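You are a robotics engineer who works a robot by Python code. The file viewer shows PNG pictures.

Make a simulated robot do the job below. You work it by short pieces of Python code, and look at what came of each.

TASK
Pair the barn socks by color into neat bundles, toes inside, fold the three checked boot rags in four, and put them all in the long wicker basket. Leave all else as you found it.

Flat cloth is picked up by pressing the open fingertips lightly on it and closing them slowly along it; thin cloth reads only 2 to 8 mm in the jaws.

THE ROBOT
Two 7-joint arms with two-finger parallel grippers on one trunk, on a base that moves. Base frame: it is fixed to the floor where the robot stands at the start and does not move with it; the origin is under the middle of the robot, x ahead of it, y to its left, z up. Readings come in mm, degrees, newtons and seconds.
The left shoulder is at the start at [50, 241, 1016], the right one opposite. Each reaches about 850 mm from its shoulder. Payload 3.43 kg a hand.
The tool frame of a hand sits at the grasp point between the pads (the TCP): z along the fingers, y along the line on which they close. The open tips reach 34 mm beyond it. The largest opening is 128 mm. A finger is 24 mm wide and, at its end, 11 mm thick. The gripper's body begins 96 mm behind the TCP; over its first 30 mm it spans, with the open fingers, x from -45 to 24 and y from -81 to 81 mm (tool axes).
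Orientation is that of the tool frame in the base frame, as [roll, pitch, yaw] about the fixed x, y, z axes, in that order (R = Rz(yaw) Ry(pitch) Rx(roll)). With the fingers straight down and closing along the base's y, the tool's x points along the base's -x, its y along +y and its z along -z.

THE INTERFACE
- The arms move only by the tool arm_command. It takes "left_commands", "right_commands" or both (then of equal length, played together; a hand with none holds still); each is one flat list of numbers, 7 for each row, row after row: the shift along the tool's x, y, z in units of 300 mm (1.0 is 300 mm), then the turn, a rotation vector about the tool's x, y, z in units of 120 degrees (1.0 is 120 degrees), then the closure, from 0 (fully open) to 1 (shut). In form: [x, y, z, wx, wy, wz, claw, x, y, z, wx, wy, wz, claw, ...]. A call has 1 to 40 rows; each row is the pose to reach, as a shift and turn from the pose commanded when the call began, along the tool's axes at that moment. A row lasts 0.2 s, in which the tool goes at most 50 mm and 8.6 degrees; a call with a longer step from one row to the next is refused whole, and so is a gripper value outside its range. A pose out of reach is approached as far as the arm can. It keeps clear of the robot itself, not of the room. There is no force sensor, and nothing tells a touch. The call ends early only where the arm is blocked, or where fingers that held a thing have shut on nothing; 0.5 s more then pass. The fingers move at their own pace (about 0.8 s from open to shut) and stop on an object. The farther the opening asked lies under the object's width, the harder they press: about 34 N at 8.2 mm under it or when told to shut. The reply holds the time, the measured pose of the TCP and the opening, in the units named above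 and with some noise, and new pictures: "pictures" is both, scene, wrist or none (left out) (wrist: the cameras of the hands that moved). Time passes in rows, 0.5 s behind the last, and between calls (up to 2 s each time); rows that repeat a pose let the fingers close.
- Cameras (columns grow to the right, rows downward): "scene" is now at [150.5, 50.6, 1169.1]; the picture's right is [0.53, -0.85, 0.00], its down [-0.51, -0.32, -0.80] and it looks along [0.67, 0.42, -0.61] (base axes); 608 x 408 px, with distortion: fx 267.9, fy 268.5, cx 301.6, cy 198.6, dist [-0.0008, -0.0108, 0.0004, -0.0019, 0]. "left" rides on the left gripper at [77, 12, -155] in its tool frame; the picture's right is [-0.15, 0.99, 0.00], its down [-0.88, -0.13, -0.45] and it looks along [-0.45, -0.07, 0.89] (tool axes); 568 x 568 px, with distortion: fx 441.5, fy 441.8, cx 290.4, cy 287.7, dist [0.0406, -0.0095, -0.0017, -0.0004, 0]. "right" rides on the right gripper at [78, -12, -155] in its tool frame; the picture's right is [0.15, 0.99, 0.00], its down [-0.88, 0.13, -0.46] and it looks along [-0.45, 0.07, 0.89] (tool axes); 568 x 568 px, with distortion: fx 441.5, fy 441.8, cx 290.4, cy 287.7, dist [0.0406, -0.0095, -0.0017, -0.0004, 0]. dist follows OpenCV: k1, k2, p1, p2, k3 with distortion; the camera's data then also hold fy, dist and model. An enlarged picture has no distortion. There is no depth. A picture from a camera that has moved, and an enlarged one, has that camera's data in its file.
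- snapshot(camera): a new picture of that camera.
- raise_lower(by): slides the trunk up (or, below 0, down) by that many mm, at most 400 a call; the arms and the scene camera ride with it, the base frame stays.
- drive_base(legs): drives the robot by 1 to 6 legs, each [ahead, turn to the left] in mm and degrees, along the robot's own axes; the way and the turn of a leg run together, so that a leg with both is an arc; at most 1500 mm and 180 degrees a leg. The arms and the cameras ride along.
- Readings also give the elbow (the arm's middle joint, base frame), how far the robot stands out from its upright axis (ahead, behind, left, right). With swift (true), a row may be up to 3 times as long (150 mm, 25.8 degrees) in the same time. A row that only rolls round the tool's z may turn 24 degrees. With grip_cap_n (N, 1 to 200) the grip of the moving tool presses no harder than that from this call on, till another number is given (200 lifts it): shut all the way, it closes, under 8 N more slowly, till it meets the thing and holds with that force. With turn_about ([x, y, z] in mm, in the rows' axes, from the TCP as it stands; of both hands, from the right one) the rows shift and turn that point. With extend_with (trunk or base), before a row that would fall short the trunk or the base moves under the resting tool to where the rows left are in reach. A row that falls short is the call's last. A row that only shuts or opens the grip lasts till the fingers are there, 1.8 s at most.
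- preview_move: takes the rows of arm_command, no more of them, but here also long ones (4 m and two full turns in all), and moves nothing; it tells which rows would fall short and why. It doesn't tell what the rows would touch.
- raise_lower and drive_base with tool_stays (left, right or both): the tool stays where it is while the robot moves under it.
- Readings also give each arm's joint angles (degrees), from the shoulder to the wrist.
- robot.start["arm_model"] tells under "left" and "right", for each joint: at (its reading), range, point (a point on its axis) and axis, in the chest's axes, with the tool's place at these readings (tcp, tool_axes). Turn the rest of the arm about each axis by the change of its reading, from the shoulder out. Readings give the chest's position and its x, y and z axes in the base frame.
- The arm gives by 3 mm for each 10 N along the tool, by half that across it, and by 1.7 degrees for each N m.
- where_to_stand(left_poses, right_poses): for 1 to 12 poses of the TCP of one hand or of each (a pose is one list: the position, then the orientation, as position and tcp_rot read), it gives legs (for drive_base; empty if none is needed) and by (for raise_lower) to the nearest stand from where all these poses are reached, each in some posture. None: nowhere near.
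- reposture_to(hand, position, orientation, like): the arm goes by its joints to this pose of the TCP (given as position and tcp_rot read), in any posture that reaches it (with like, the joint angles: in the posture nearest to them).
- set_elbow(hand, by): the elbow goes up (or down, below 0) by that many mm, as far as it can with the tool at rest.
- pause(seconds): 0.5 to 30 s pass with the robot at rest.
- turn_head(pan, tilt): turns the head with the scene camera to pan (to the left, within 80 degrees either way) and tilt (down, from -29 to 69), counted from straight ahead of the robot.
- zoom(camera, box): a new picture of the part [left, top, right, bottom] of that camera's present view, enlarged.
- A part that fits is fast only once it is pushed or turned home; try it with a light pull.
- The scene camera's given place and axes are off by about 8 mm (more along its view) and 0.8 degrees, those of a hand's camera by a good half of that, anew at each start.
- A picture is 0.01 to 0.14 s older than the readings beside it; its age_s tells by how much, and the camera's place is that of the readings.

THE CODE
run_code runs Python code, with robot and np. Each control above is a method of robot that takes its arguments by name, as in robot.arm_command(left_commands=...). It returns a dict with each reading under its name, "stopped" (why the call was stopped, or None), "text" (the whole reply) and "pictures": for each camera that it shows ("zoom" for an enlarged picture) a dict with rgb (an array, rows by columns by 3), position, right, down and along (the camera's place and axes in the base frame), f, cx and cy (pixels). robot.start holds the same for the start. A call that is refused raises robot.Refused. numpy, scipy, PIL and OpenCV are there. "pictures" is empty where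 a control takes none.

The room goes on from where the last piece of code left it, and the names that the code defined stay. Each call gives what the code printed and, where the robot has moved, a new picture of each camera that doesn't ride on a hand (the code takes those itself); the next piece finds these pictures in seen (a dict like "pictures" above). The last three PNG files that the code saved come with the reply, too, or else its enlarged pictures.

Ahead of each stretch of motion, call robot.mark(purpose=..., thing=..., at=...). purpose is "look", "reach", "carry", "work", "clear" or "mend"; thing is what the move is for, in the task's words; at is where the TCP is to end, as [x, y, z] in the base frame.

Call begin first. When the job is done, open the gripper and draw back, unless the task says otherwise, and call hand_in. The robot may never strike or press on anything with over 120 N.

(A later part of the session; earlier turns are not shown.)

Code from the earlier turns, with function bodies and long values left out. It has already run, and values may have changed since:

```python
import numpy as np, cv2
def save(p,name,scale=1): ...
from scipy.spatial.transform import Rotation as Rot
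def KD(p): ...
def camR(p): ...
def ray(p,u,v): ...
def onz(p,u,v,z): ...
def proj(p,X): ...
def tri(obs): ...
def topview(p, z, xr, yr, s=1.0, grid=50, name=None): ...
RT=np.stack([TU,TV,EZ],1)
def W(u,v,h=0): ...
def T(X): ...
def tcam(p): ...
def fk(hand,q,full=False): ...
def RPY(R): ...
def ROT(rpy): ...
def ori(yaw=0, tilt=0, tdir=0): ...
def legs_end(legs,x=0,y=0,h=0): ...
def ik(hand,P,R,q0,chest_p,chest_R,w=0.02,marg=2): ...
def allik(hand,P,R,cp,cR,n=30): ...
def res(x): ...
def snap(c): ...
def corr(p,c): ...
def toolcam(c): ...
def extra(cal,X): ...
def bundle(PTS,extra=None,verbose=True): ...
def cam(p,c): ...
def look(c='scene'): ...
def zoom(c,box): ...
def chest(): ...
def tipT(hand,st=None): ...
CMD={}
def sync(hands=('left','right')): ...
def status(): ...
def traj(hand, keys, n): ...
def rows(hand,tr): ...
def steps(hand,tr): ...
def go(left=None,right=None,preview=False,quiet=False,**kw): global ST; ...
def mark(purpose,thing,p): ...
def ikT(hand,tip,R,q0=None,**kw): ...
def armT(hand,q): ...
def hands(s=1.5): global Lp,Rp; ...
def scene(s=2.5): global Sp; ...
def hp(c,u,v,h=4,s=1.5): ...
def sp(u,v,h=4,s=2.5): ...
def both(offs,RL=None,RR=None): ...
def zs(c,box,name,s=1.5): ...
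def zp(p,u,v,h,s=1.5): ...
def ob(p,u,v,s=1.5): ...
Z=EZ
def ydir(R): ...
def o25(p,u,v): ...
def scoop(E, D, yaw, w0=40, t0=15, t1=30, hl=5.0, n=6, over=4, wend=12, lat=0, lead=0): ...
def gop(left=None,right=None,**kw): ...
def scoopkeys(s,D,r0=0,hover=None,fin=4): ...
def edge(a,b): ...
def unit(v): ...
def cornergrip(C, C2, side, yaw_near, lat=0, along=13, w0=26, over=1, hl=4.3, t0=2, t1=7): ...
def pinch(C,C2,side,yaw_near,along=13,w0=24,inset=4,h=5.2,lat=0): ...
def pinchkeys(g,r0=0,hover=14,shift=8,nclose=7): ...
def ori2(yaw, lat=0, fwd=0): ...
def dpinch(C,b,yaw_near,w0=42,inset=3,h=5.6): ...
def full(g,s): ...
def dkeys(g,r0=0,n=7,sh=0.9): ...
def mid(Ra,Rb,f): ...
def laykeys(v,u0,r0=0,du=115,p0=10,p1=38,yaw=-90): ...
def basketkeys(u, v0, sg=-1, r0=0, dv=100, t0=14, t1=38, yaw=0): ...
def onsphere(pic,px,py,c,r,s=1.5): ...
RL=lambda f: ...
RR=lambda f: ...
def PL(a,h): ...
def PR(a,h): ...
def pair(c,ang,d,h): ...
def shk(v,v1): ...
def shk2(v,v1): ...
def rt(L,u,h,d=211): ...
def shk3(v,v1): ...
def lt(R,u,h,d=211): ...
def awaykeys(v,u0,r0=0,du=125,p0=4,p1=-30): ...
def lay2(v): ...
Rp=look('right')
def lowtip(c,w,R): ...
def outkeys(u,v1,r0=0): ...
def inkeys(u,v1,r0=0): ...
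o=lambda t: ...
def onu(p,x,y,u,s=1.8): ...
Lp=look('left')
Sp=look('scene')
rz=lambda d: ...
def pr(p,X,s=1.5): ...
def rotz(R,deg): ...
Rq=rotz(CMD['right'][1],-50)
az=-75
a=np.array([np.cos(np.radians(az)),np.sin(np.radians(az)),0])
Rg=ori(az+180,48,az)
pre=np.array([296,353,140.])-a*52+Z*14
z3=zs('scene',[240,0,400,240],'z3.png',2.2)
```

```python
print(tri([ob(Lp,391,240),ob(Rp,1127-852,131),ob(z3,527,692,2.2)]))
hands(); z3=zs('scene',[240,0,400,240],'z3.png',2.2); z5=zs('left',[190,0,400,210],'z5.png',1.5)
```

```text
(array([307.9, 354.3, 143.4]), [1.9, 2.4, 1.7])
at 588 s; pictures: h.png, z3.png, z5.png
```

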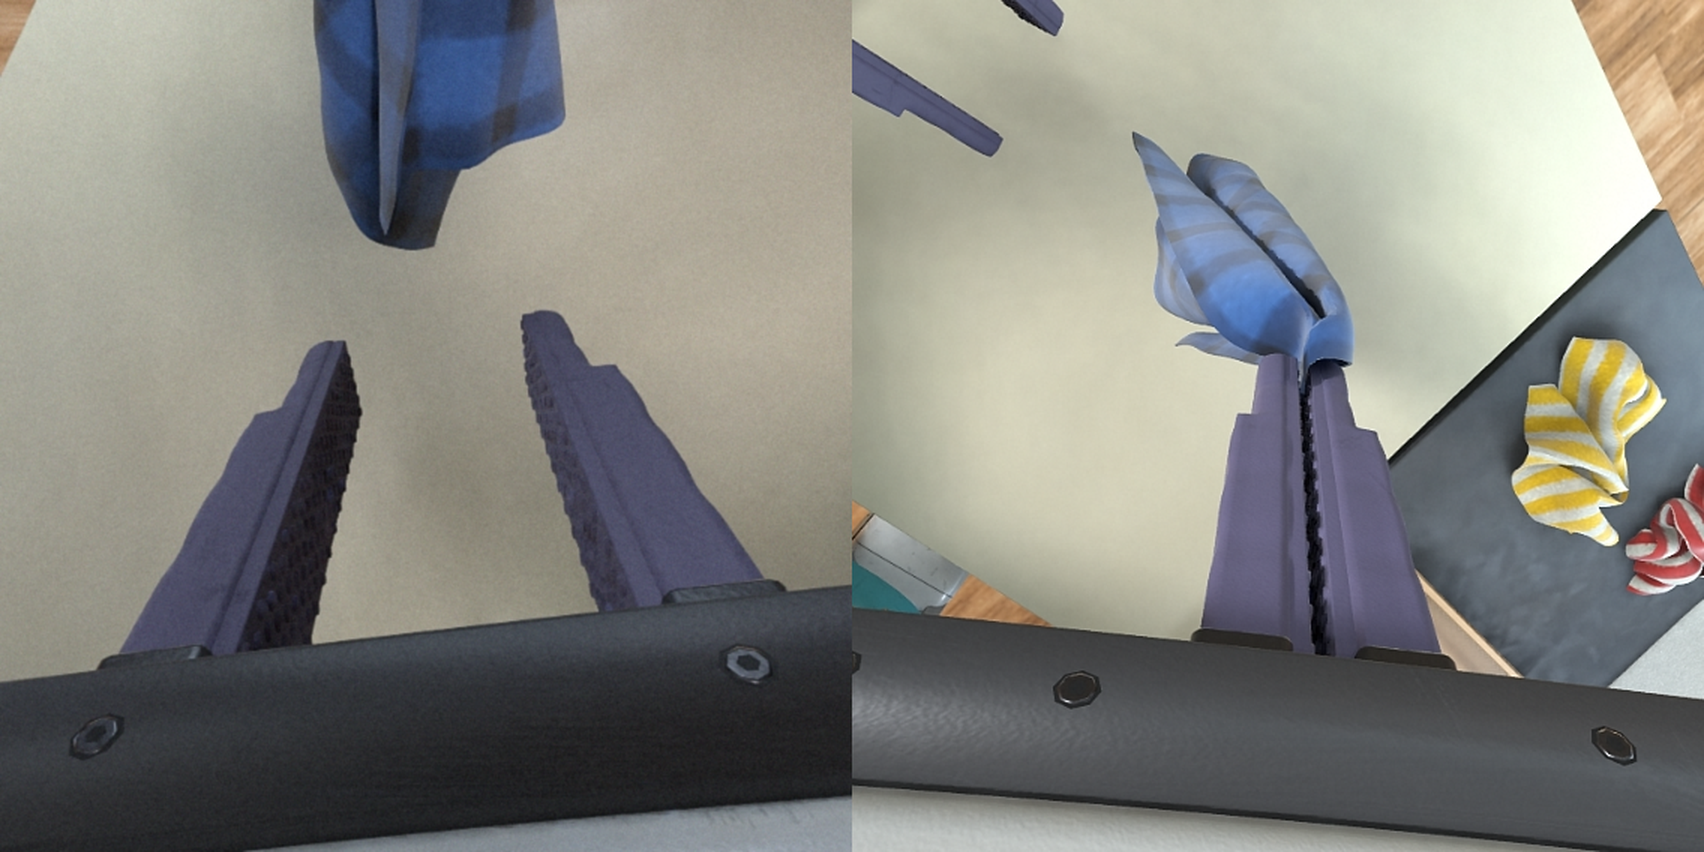

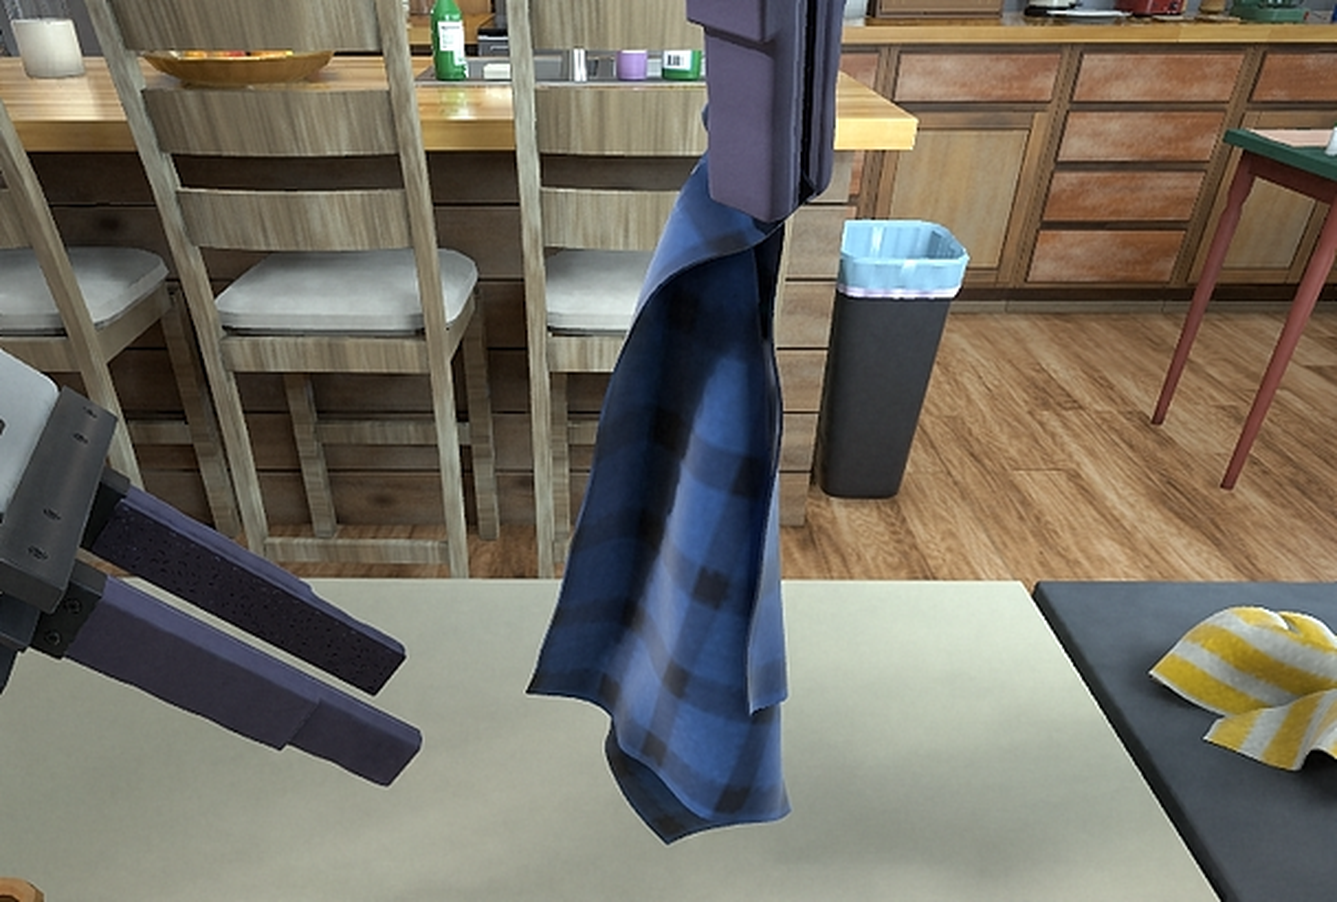

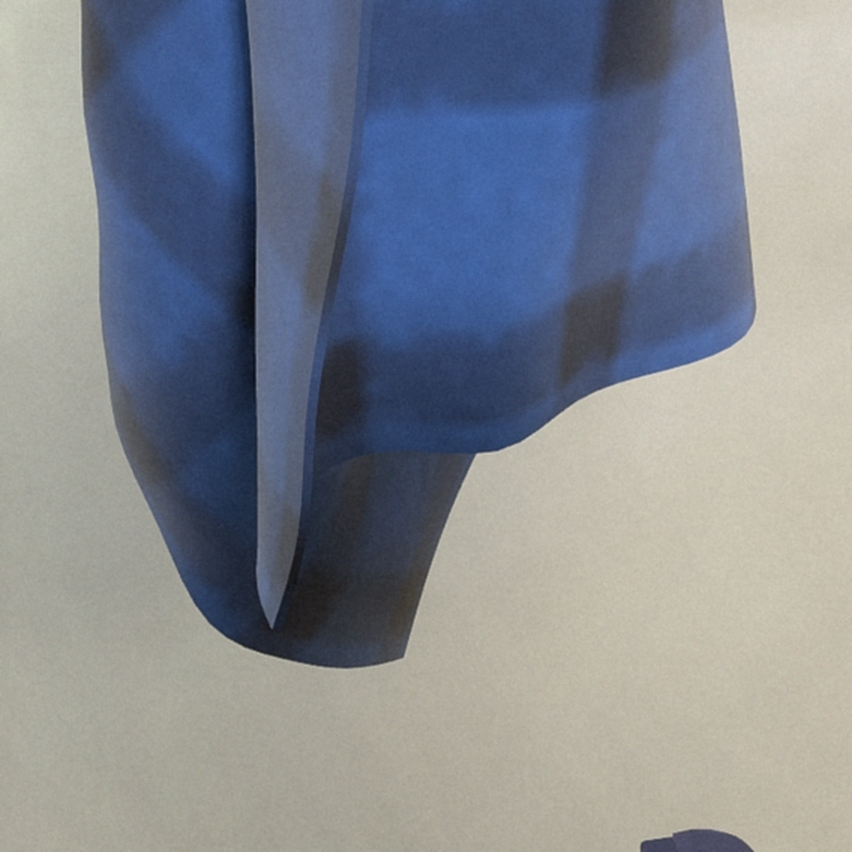

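```python
tg=np.array([311.5,335,150.])
mark('reach','blue boot rag corner',tg)
gop([(3,(304,366,152),None,42),(5,tg,None,34),(8,None,None,12),(9,None,None,0),(10,None,None,0)])
hands(); z3=zs('scene',[240,0,400,240],'z3.png',2.2)
```

```text
left tip [312.7 335.7 149.2] err [ 1.2  0.7 -0.8] rot err 0.3 w 2.0 q [113, 45, -104, 103, 127, -45, 152] elb [ 74. 765. 330.]
right tip [274.4 275.5 337.8] err [-0.6  0.5 -0.2] rot err 0.2 w 2.0 q [149, 4, -113, 64, -48, 99, 11] elb [ 28.  74. 507.]
t 590.7 chest [-190.  316.  244.]
at 591 s; pictures: scene, h.png, z3.png
```

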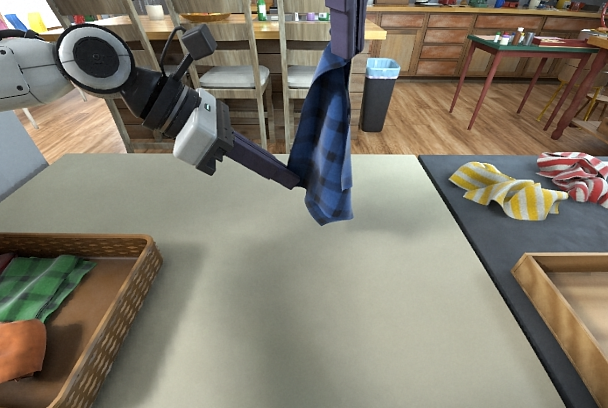

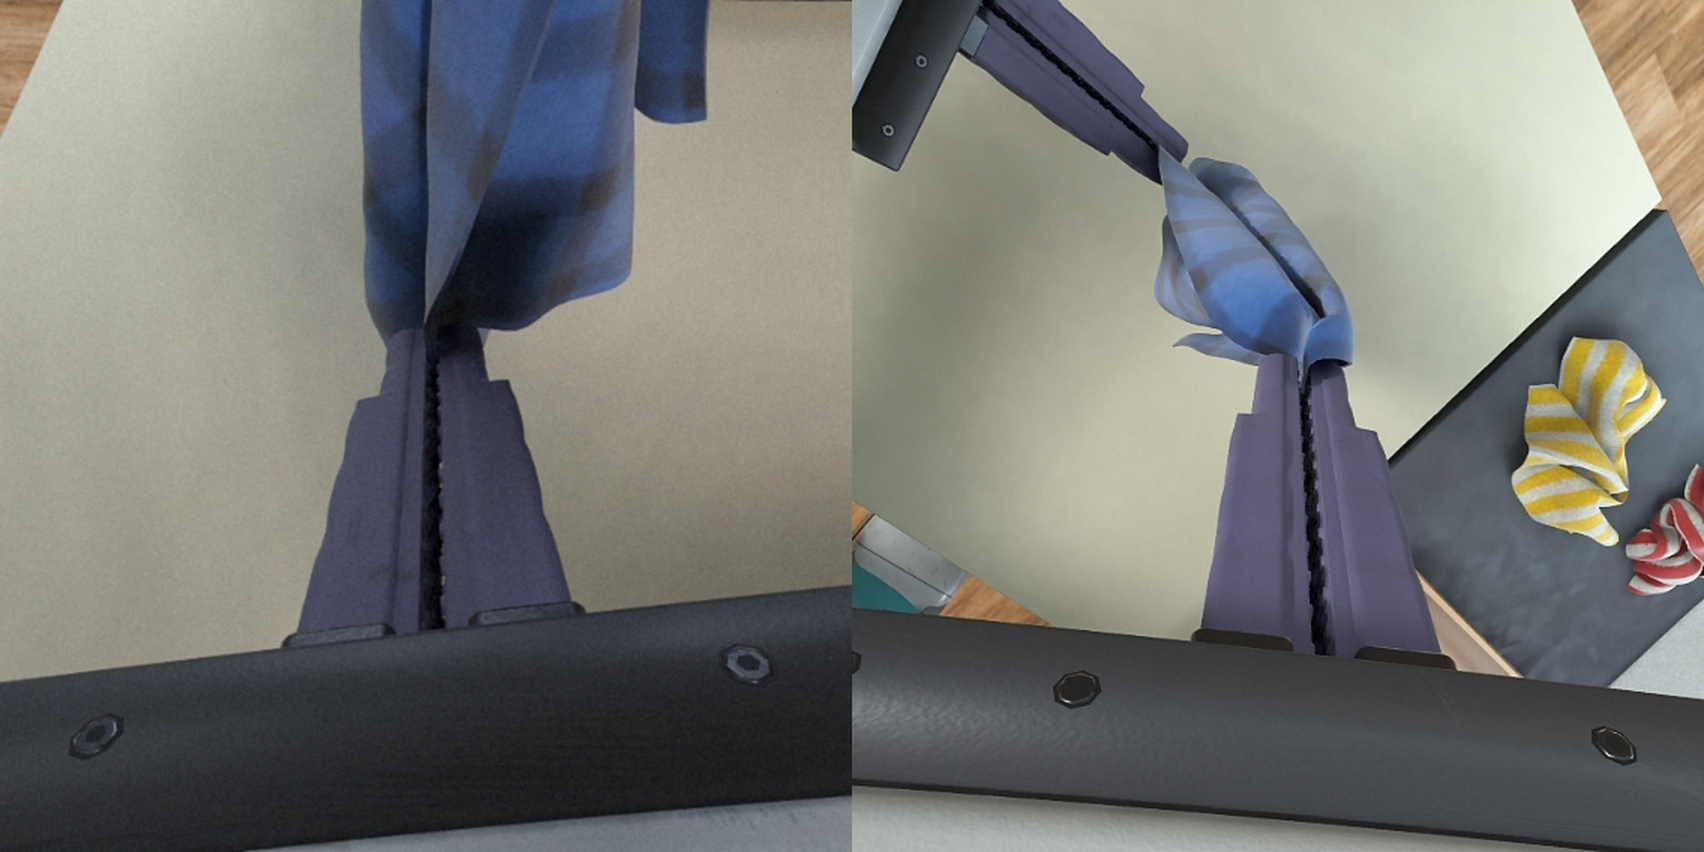

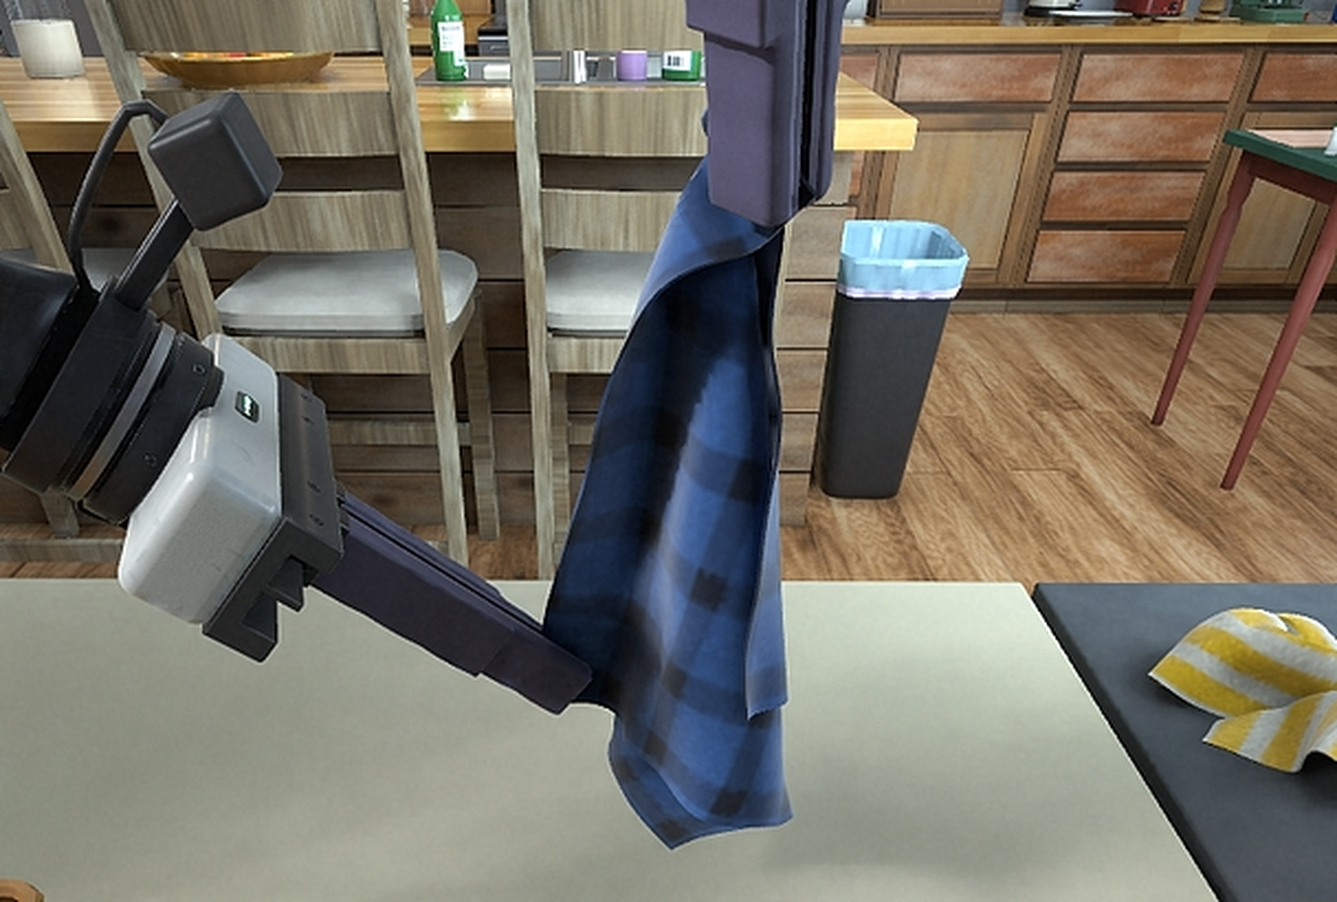

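```python
RLb=lambda f,lat=-6: ori2(90,lat,f); RRb=lambda f,lat=-35: ori2(-90,lat,f)
L=[(7,(285,415,200),mid(CMD['left'][1],RLb(16),0.5),0),(14,(245,452,262),RLb(16),0),(16,None,None,0)]
Rr=[(7,(262,250,305),mid(CMD['right'][1],RRb(12),0.55),0),(14,(245,246,266),RRb(12),0),(16,None,None,0)]
tl=traj('left',L,16); tr_=traj('right',Rr,16); print(np.linalg.norm(tl[0]-tr_[0],axis=1).round())
for u,h,f in [(440,50,18),(240,18,25),(240,18,0)]: print(ikT('left',np.array([u,452,h]),RLb(f)),ikT('right',np.array([u,246,h]),RRb(f-10)))
mark('work','blue boot rag',(245,246,266))
gop(L,Rr)
hands(); scene()
```

```text
[198. 194. 191. 191. 192. 195. 197. 196. 195. 196. 198. 201. 204. 206. 206. 206.]
(array([ 114.19,   23.62, -119.15,   75.12,  108.05,  -61.64,  134.73]), np.float64(0.007654856839894195)) (array([  98.85,   27.66, -102.83,   60.09,  -50.21,   63.45,  -68.67]), np.float64(0.012256059503706954))
(array([ 75.93,  46.16, -71.21, 133.15,  64.46, -93.54, 170.  ]), np.float64(0.05557361725760888)) (array([ 116.12,   53.2 , -123.11,  124.09,  -79.13,   34.41,  -31.73]), np.float64(0.015360849136339968))
(array([ 119.84,   36.03, -119.41,  107.92,  113.17,  -68.06,  151.31]), np.float64(0.001982437596468109)) (array([ 104.81,   45.89, -111.18,  101.54,  -49.07,   57.61,  -46.49]), np.float64(0.011993454068265026))
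left tip [245.3 453.  261.7] err [ 0.3  1.  -0.3] rot err 0.2 w 2.0 q [143, 37, -105, 100, 123, -88, 150] elb [ 18. 729. 448.]
right tip [244.7 246.6 266.8] err [-0.3  0.6  0.8] rot err 0.1 w 2.0 q [133, 48, -100, 102, -47, 70, -37] elb [  28. -140.  393.]
t 594.0 chest [-190.  317.  244.]
at 595 s; pictures: scene, h.png, s.png
```

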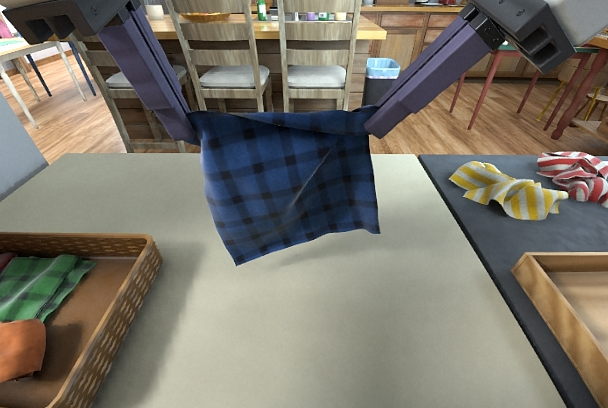

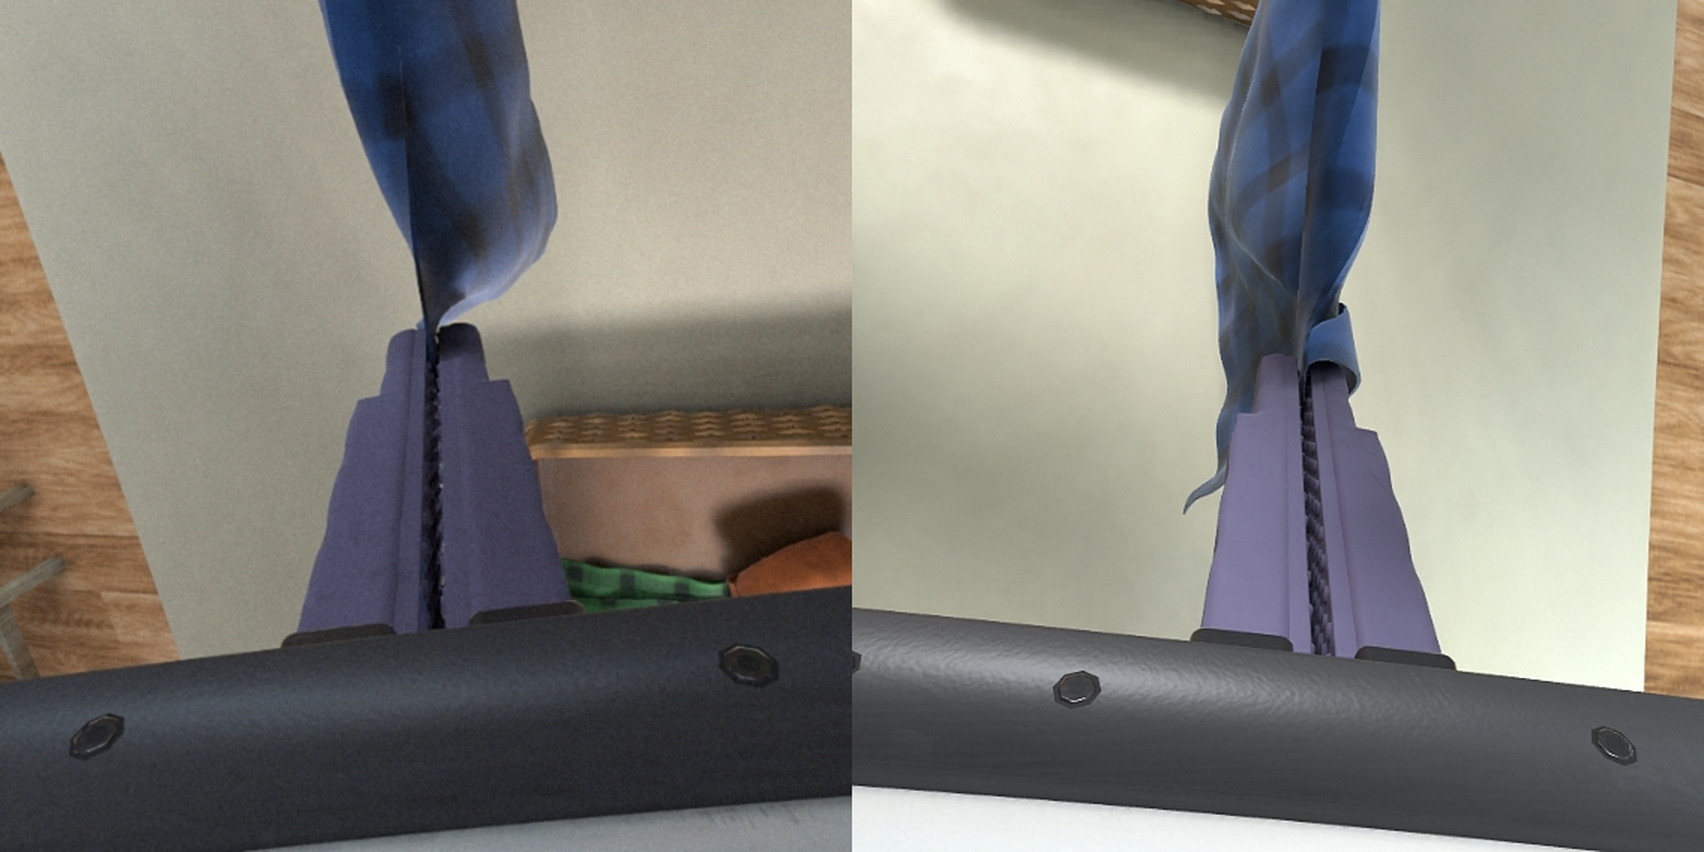

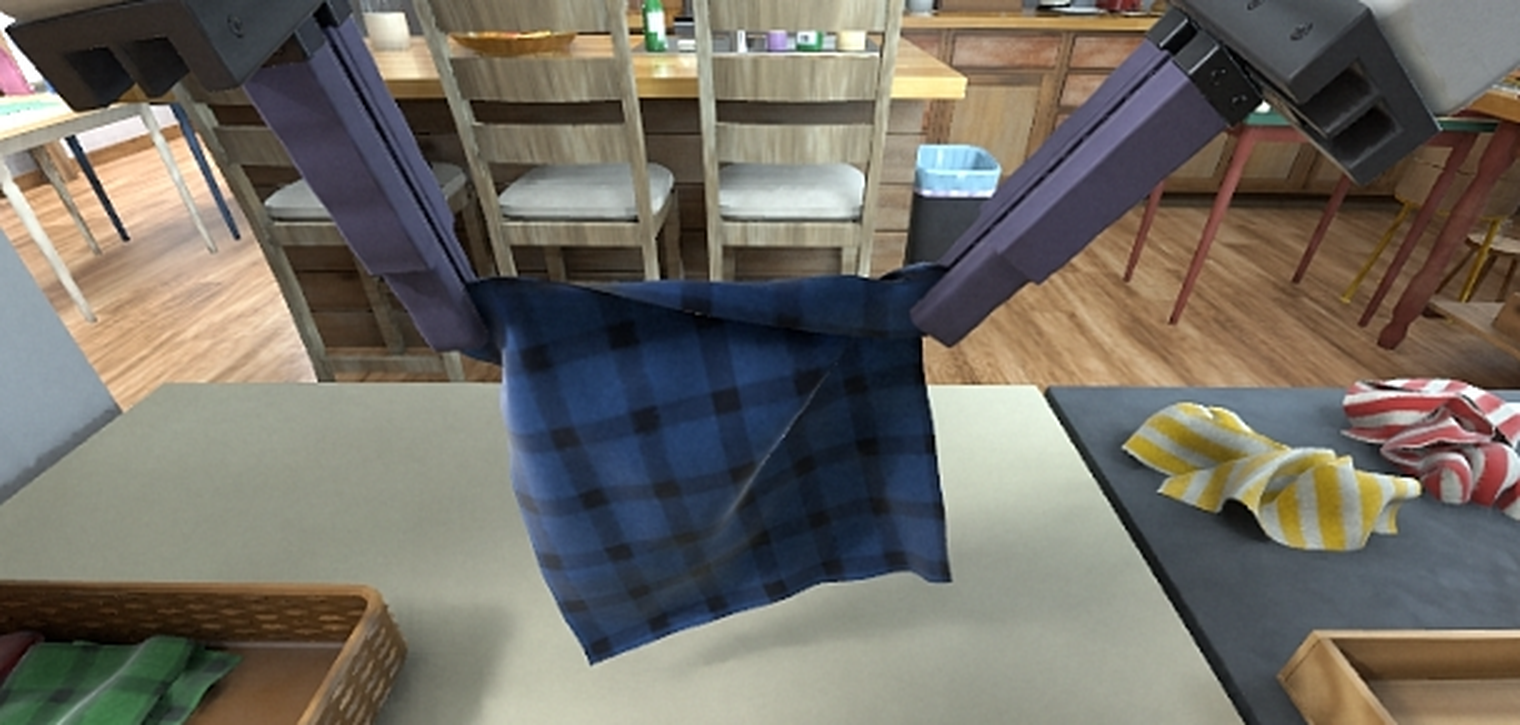

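```python
print('P',tri([ob(Sp,950,581,2.5),ob(Rp,1185-852,514)]))
for u in (235,250,265): print(onu(Sp,590,665,u,2.5),onu(Sp,950,581,u,2.5),onu(Sp,770,598,u,2.5))
z3=zs('scene',[170,80,410,280],'z3.png',2.2)
def show(hand,p,R): 
    q,e=ikT(hand,np.array(p,float),R); print(hand,p,np.round(q).astype(int).tolist(),round(float(e),1))
for p,R in [((415,452,65),RLb(18,-10)),((330,452,88),RLb(18,-15)),((260,452,28),RLb(30,-20)),((260,452,28),ori2(80,-10,30)),((260,452,28),ori2(75,-5,35)),((230,452,60),ori2(70,-10,25))]: show('left',p,R)
for p,R in [((390,246,45),RRb(10,-40)),((390,246,45),RRb(-10,-42)),((320,246,80),RRb(-25,-42)),((245,246,25),RRb(-35,-42)),((245,246,25),RRb(-45,-42)),((250,210,60),RRb(-35,-42))]: show('right',p,R)
```

```text
P (array([239.1, 206.8, 106.5]), [1.2, 1.2])
[235.  429.8  31.6] [235.  209.6 111.5] [235.  313.1  96.5]
[250.  435.9  11.4] [250.  203.5  95.7] [250.  312.8  79.9]
[265.  442.1  -8.9] [265.  197.4  79.9] [265.  312.5  63.3]
left (415, 452, 65) [115, 30, -115, 83, 107, -62, 136] 0.0
left (330, 452, 88) [122, 43, -114, 105, 106, -61, 145] 0.0
left (260, 452, 28) [114, 59, -116, 134, 70, -51, 167] 0.0
left (260, 452, 28) [118, 48, -116, 132, 72, -61, 167] 0.0
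left (260, 452, 28) [110, 45, -108, 136, 62, -73, 170] 0.0
left (230, 452, 60) [126, 48, -115, 131, 90, -63, 151] 0.0
right (390, 246, 45) [100, 39, -104, 80, -51, 53, -66] 0.0
right (390, 246, 45) [95, 27, -101, 53, -39, 77, -67] 0.0
right (320, 246, 80) [98, 31, -102, 62, -33, 84, -55] 0.0
right (245, 246, 25) [94, 38, -106, 77, -30, 78, -51] 0.0
right (245, 246, 25) [90, 34, -105, 67, -26, 87, -48] 0.0
right (250, 210, 60) [98, 42, -106, 76, -29, 84, -51] 0.0
at 596 s; pictures: z3.png
```

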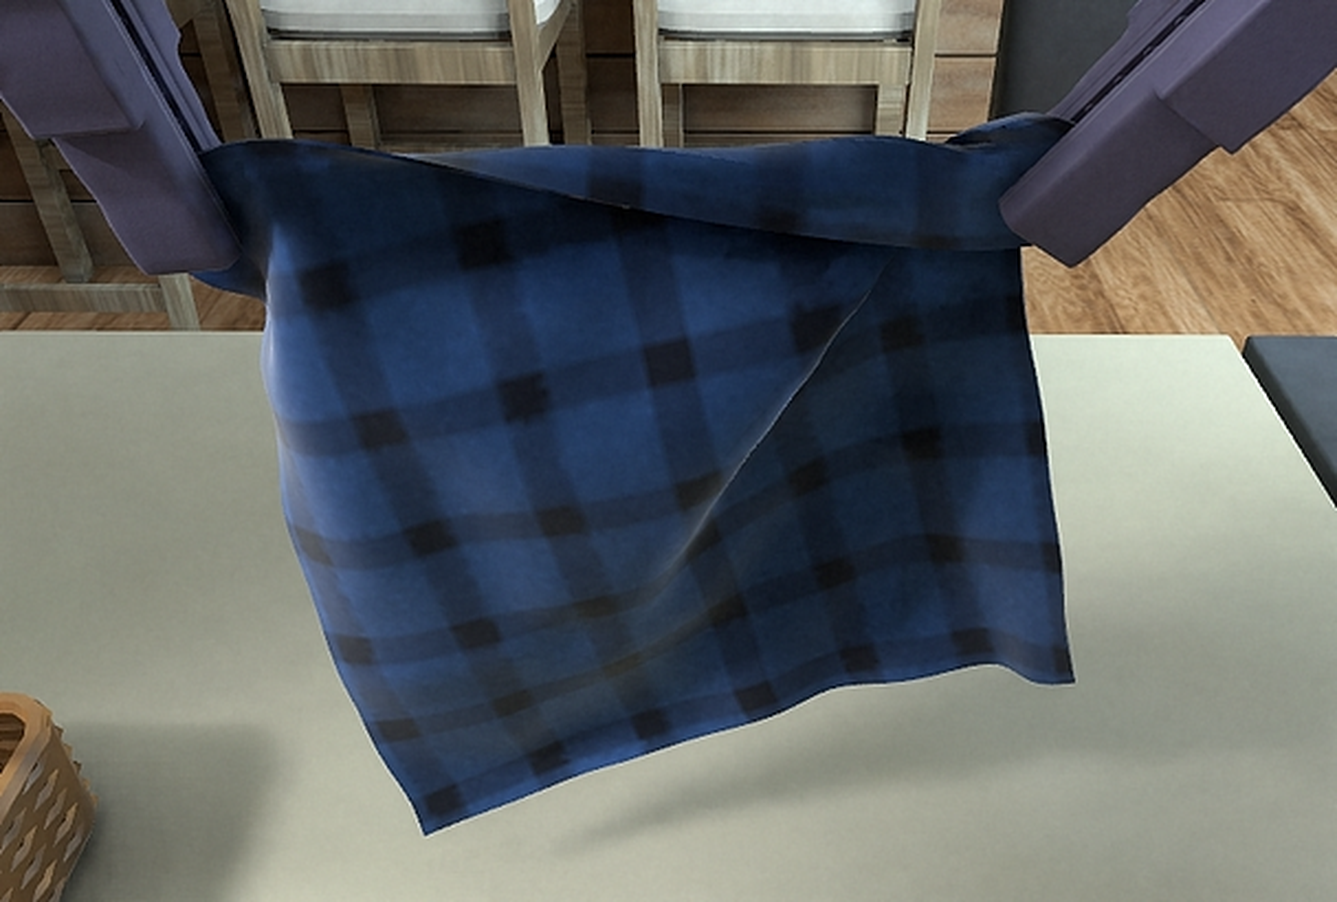

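```python
L=[(4,(230,451,248),RLb(16,-2),0),(6,(242,451,224),None,0),(9,(288,451,174),None,0),(12,(356,451,119),None,0),(15,(422,451,70),RLb(18,-4),0)]
Rr=[(4,(230,253,194),RRb(6,-42),0),(6,(242,253,168),None,0),(9,(284,253,120),None,0),(12,(340,253,71),None,0),(15,(386,252,34),RRb(4,-42),0)]
tl=traj('left',L,15); tr_=traj('right',Rr,15); print(np.linalg.norm(tl[0]-tr_[0],axis=1).round())
mark('work','blue boot rag',(422,451,70))
gop(L,Rr)
hands(); z1=zs('scene',[190,140,410,290],'z.png',2.2)
```

```text
[205. 203. 203. 205. 206. 206. 206. 206. 205. 205. 205. 204. 204. 205. 205.]
left tip [422.3 451.5  69.5] err [ 0.3  0.5 -0.5] rot err 0.2 w 2.0 q [116, 25, -116, 79, 105, -66, 139] elb [121. 674. 363.]
right tip [386.5 252.6  34.5] err [0.5 0.6 0.5] rot err 0.2 w 2.0 q [98, 36, -104, 74, -45, 57, -68] elb [122. -91. 273.]
t 599.1 chest [-190.  316.  244.]
at 599 s; pictures: scene, h.png, z.png
```

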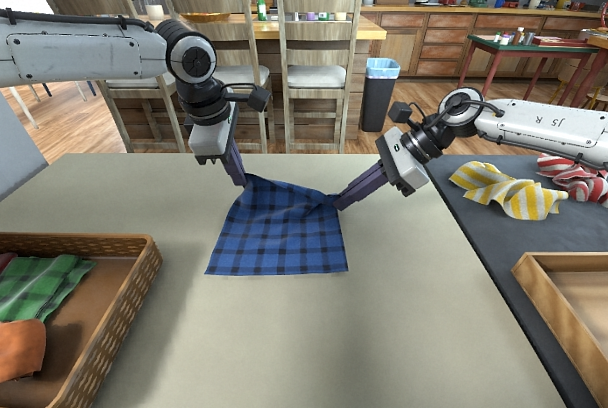

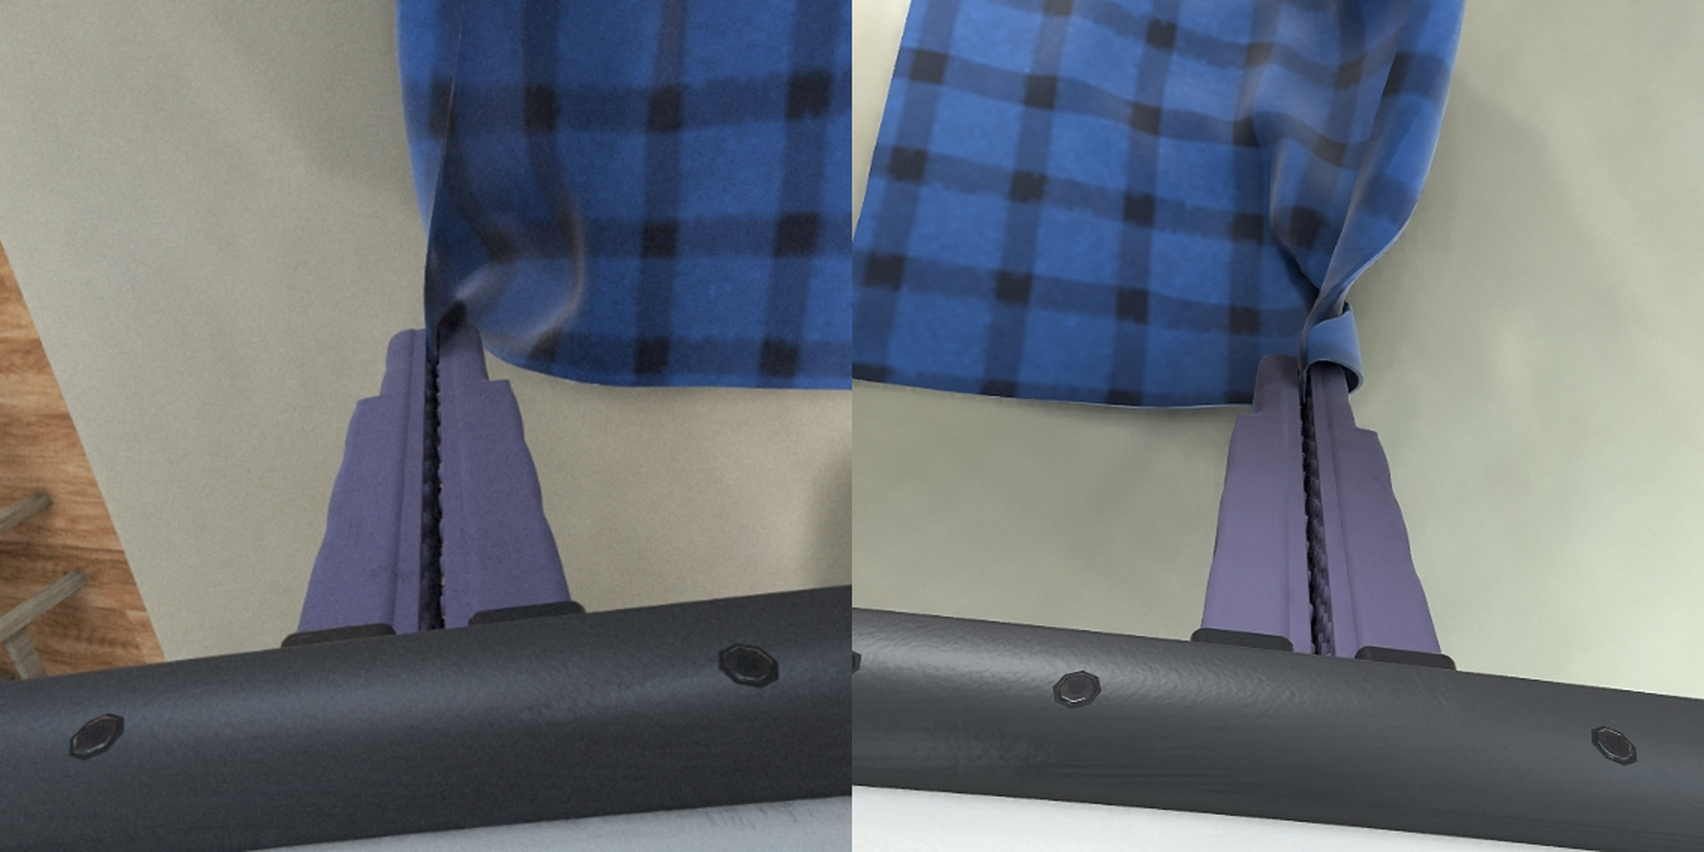

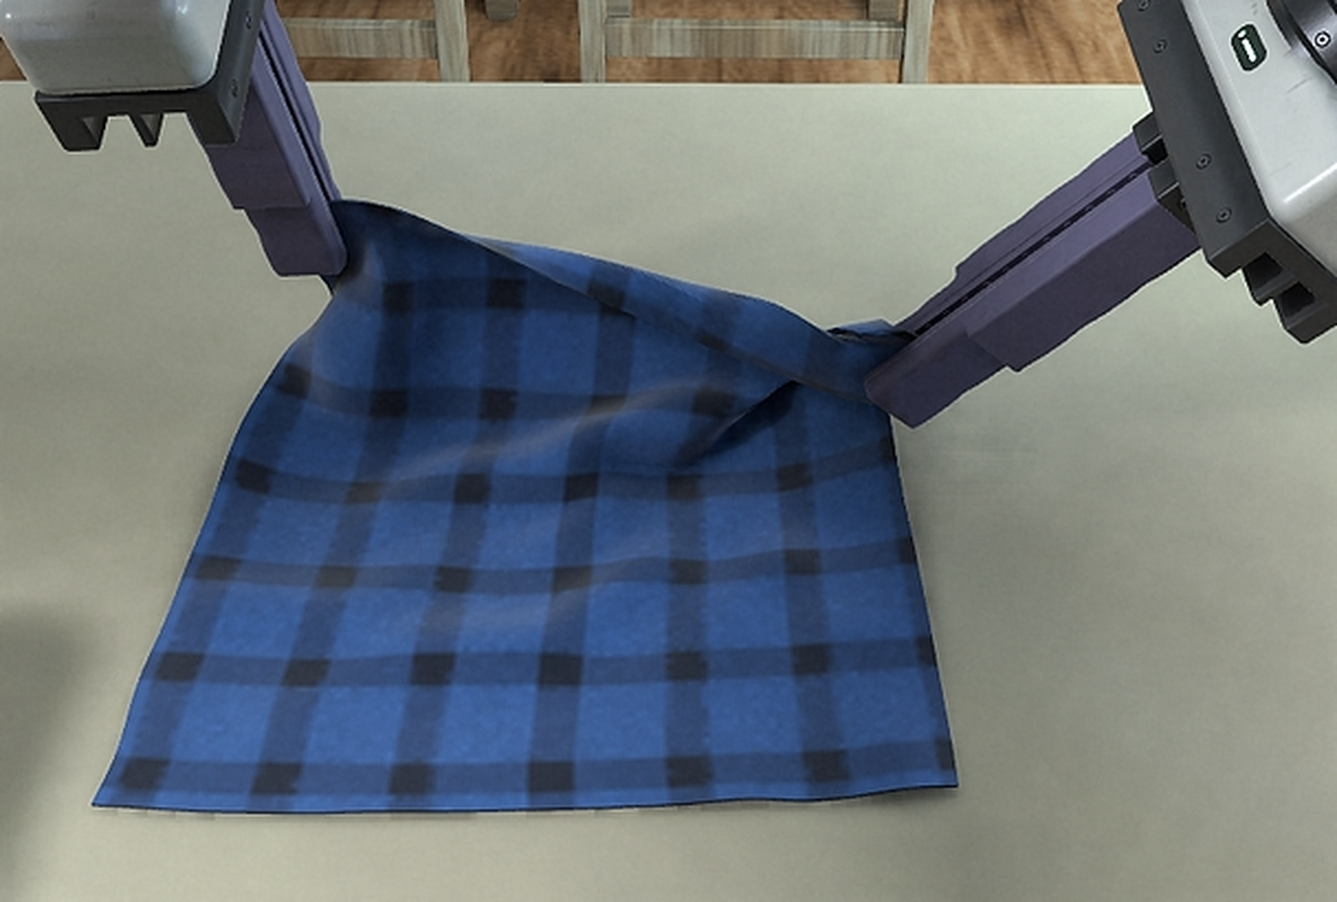

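```python
C=zp(z1,92,805,7,2.2); D=zp(z1,958,785,9,2.2); print(C,D,np.linalg.norm(C-D))
print([zp(z1,*p,7,2.2) for p in [(165,668),(198,568),(240,475),(935,652),(913,550),(893,447),(560,668),(570,578),(580,487)]])
# where the held corners sit in the tools (from the grasp)
for hand,tip,Rg_,Qc in [('right',np.array([296.5,435.1,201.9]),ori(-90,48,90),np.array([296.5,417.5,193.4])),('left',np.array([312.7,335.7,149.2]),ori(105,48,-75),np.array([308,354,143.]))]:
    loc=Rg_.T@RT@(Qc-tip); print(hand,loc.round(1))
    globals()['loc_'+hand]=loc
for R_ in [RRb(-40,-42),RRb(-35,-45)]: print('right corner rel',(RT.T@R_@loc_right).round(1))
for R_ in [RLb(25,-10),RLb(30,-20),ori2(80,-10,30)]: print('left corner rel',(RT.T@R_@loc_left).round(1))
```

```text
[235.8 487.4   7. ] [242.5 242.6   9. ] 244.8998366679733
[array([285. , 479.2,   7. ]), array([326.5, 479. ,   7. ]), array([370.2, 474.8,   7. ]), array([292.6, 243.1,   7. ]), array([335.7, 245.4,   7. ]), array([385.5, 247.2,   7. ]), array([285.7, 358.4,   7. ]), array([322.7, 357.5,   7. ]), array([364.8, 356.6,   7. ])]
right [-18.1  -0.   -7.4]
left [-17.2  -0.2  -9.9]
right corner rel [ -4.3 -18.4  -5.1]
right corner rel [ -4.3 -18.   -6.2]
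left corner rel [-2.7 18.7  6.2]
left corner rel [-1.5 19.6  3. ]
left corner rel [-0.4 18.4  7.6]
at 599 s; pictures: none, as the robot has not moved
```

```python
L=[(3,(396,457,86),ori2(88,-5,19),0),(6,(346,463,87),ori2(86,-7,22),0),(8,(306,466,68),ori2(84,-9,25),0),(10,(276,467,42),ori2(82,-10,27),0)]
Rr=[(3,(362,256,60),RRb(-9,-42),0),(6,(317,259,72),RRb(-23,-42),0),(8,(285,260,61),RRb(-32,-42),0),(10,(262,261,40),RRb(-38,-42),0)]
tl=traj('left',L,10); tr_=traj('right',Rr,10); print(np.linalg.norm(tl[0]-tr_[0],axis=1).round())
mark('work','blue boot rag',(276,467,42))
gop(L,Rr)
hands(); z1=zs('scene',[180,150,400,300],'z.png',2.2)
```

```text
[205. 205. 206. 206. 206. 207. 207. 207. 207. 206.]
left tip [276.4 467.   40.9] err [ 0.4  0.  -1.1] rot err 0.5 w 2.0 q [125, 48, -122, 127, 82, -57, 160] elb [ 44. 777. 363.]
right tip [262.  261.5  39.7] err [-0.   0.5 -0.3] rot err 0.1 w 2.0 q [94, 33, -106, 69, -27, 82, -50] elb [134. -74. 256.]
t 601.4 chest [-190.  316.  245.]
at 602 s; pictures: scene, h.png, z.png
```

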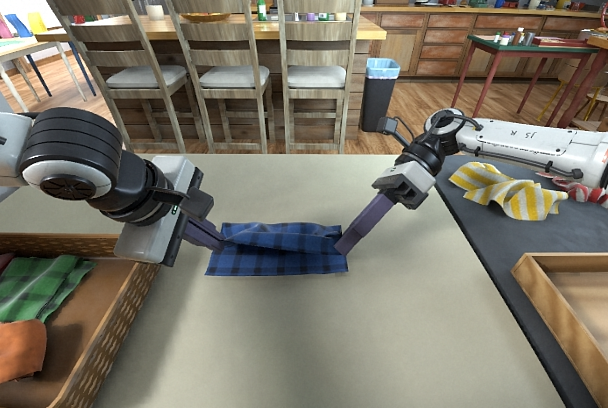

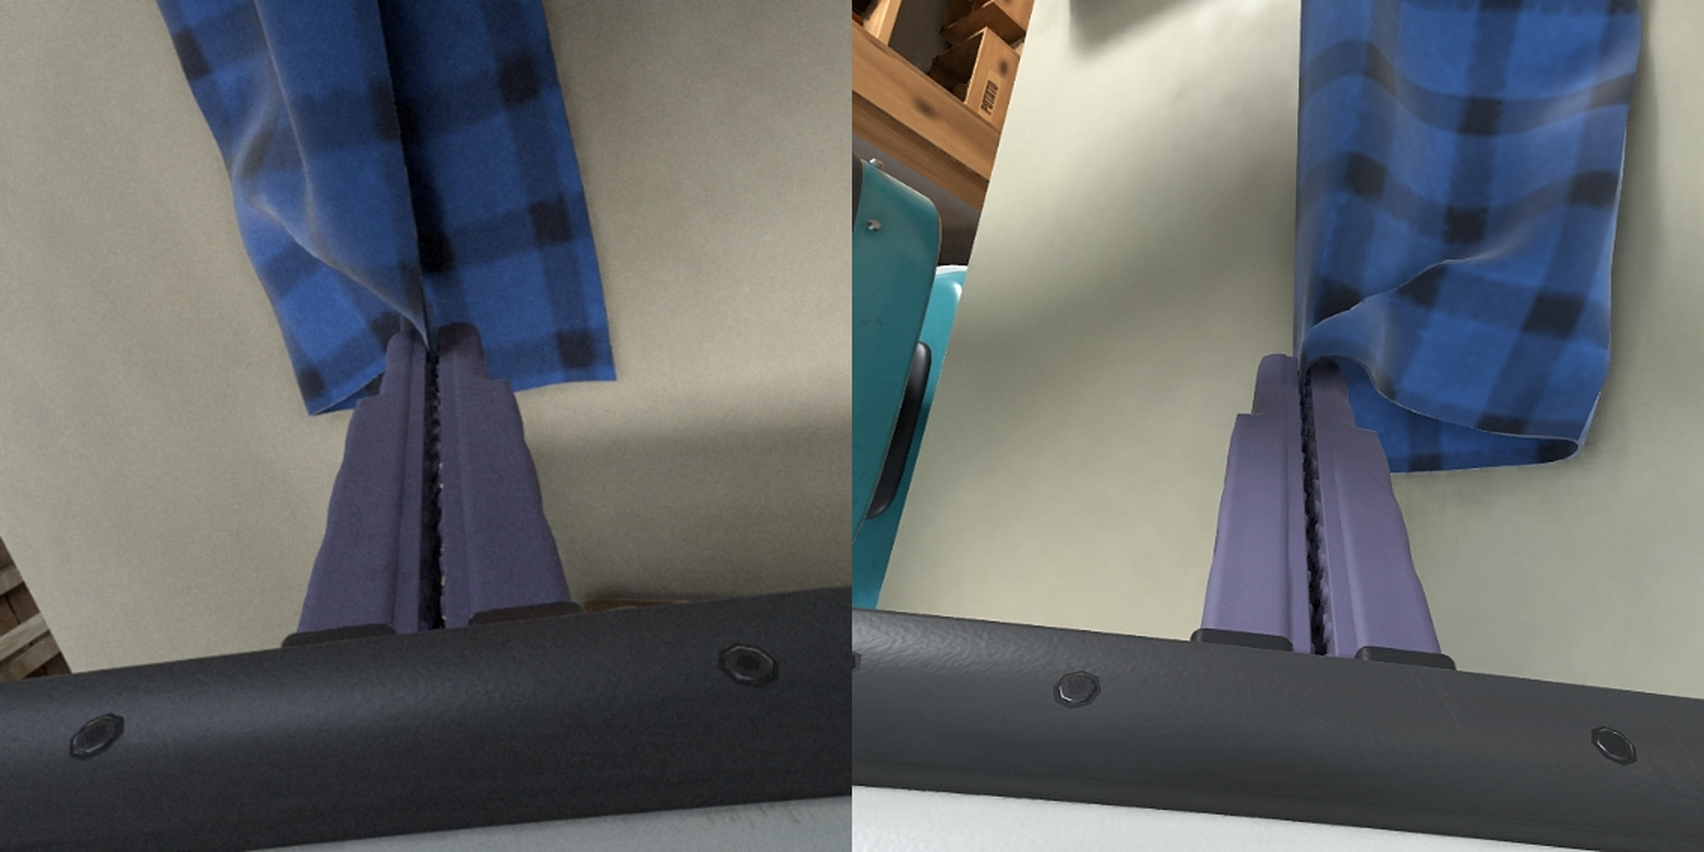

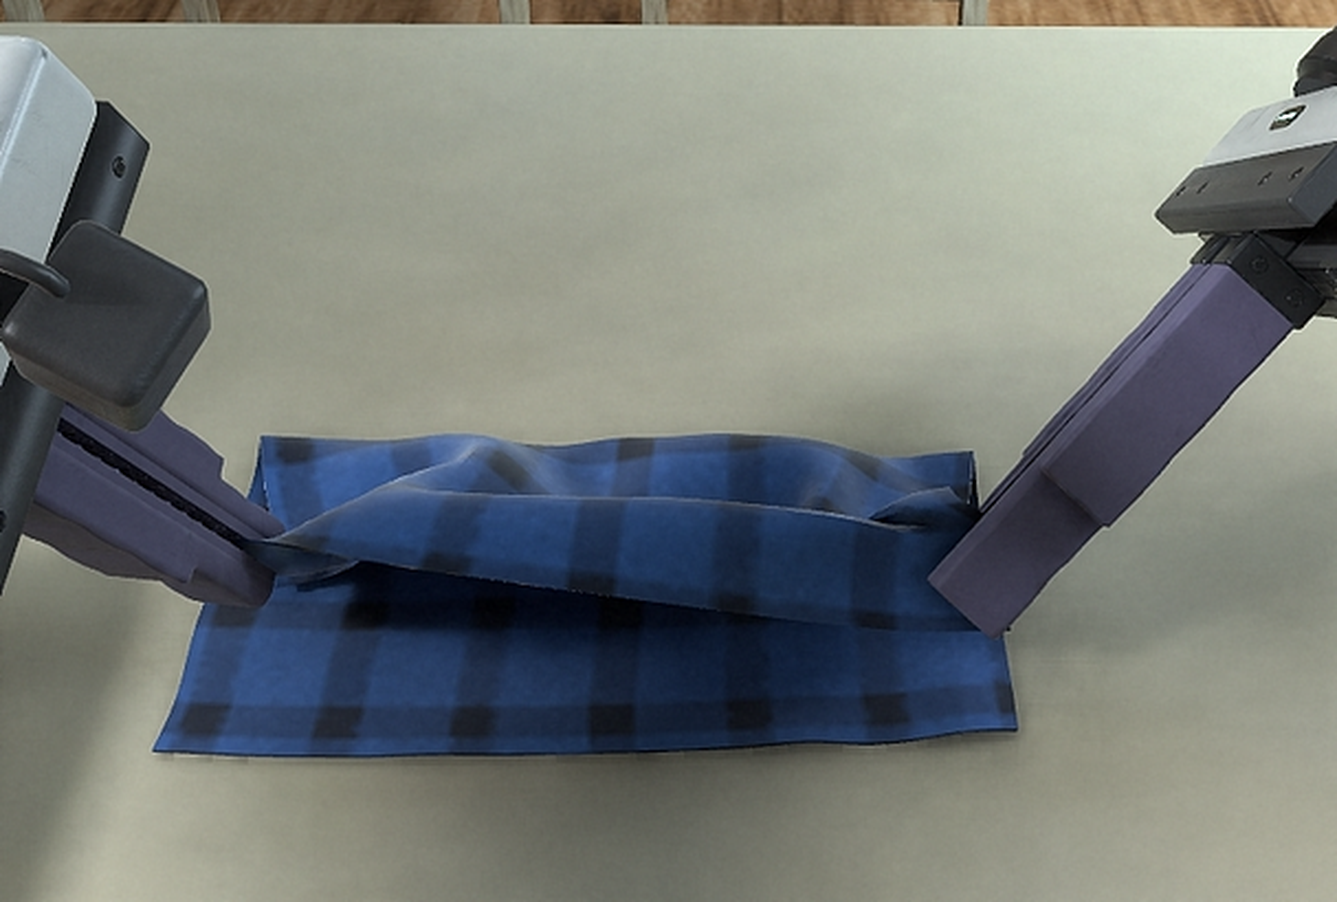

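```python
print('C',hp('left',616,380,7),zp(z1,153,751,7,2.2),'D',zp(z1,1017,730,9,2.2))
print('foldL',tri([ob(Lp,308,414),ob(z1,261,436,2.2)]),'foldR',tri([ob(Rp,1579-852,447),ob(z1,973,452,2.2)]))
print(hp('left',237,215,12),hp('left',160,10,12),hp('right',1610,350,14),hp('right',1638,100,14))
```

```text
C [238.4 488.4   7. ] [234.5 487.2   7. ] D [241.5 243.2   9. ]
foldL (array([355.4, 483.5,  13.9]), [1.3, 1.3]) foldR (array([338.7, 246.3,  22.4]), [0.3, 0.3])
[358.7 406.8  12. ] [359.9 341.1  12. ] [345.  275.5  14. ] [352.7 353.6  14. ]
at 602 s; pictures: none, as the robot has not moved
```

```python
L=[(2,(267,468,29),ori2(82,-10,29),0),(4,(260,468,19),ori2(82,-10,31),0)]
Rr=[(2,(258,261,30),RRb(-41,-40),0),(4,(256,261,23),RRb(-43,-38),0)]
mark('work','blue boot rag',(260,468,19))
gop(L,Rr)
hands(); z1=zs('scene',[180,150,400,300],'z.png',2.2)
```

```text
left tip [260.5 468.   19. ] err [ 0.5  0.  -0. ] rot err 0.2 w 2.0 q [117, 52, -118, 134, 68, -60, 168] elb [ 44. 791. 330.]
right tip [256.  261.3  22.8] err [ 0.   0.3 -0.2] rot err 0.3 w 2.0 q [92, 28, -107, 62, -27, 88, -49] elb [146. -50. 246.]
t 602.9 chest [-190.  316.  244.]
at 603 s; pictures: scene, h.png, z.png
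```

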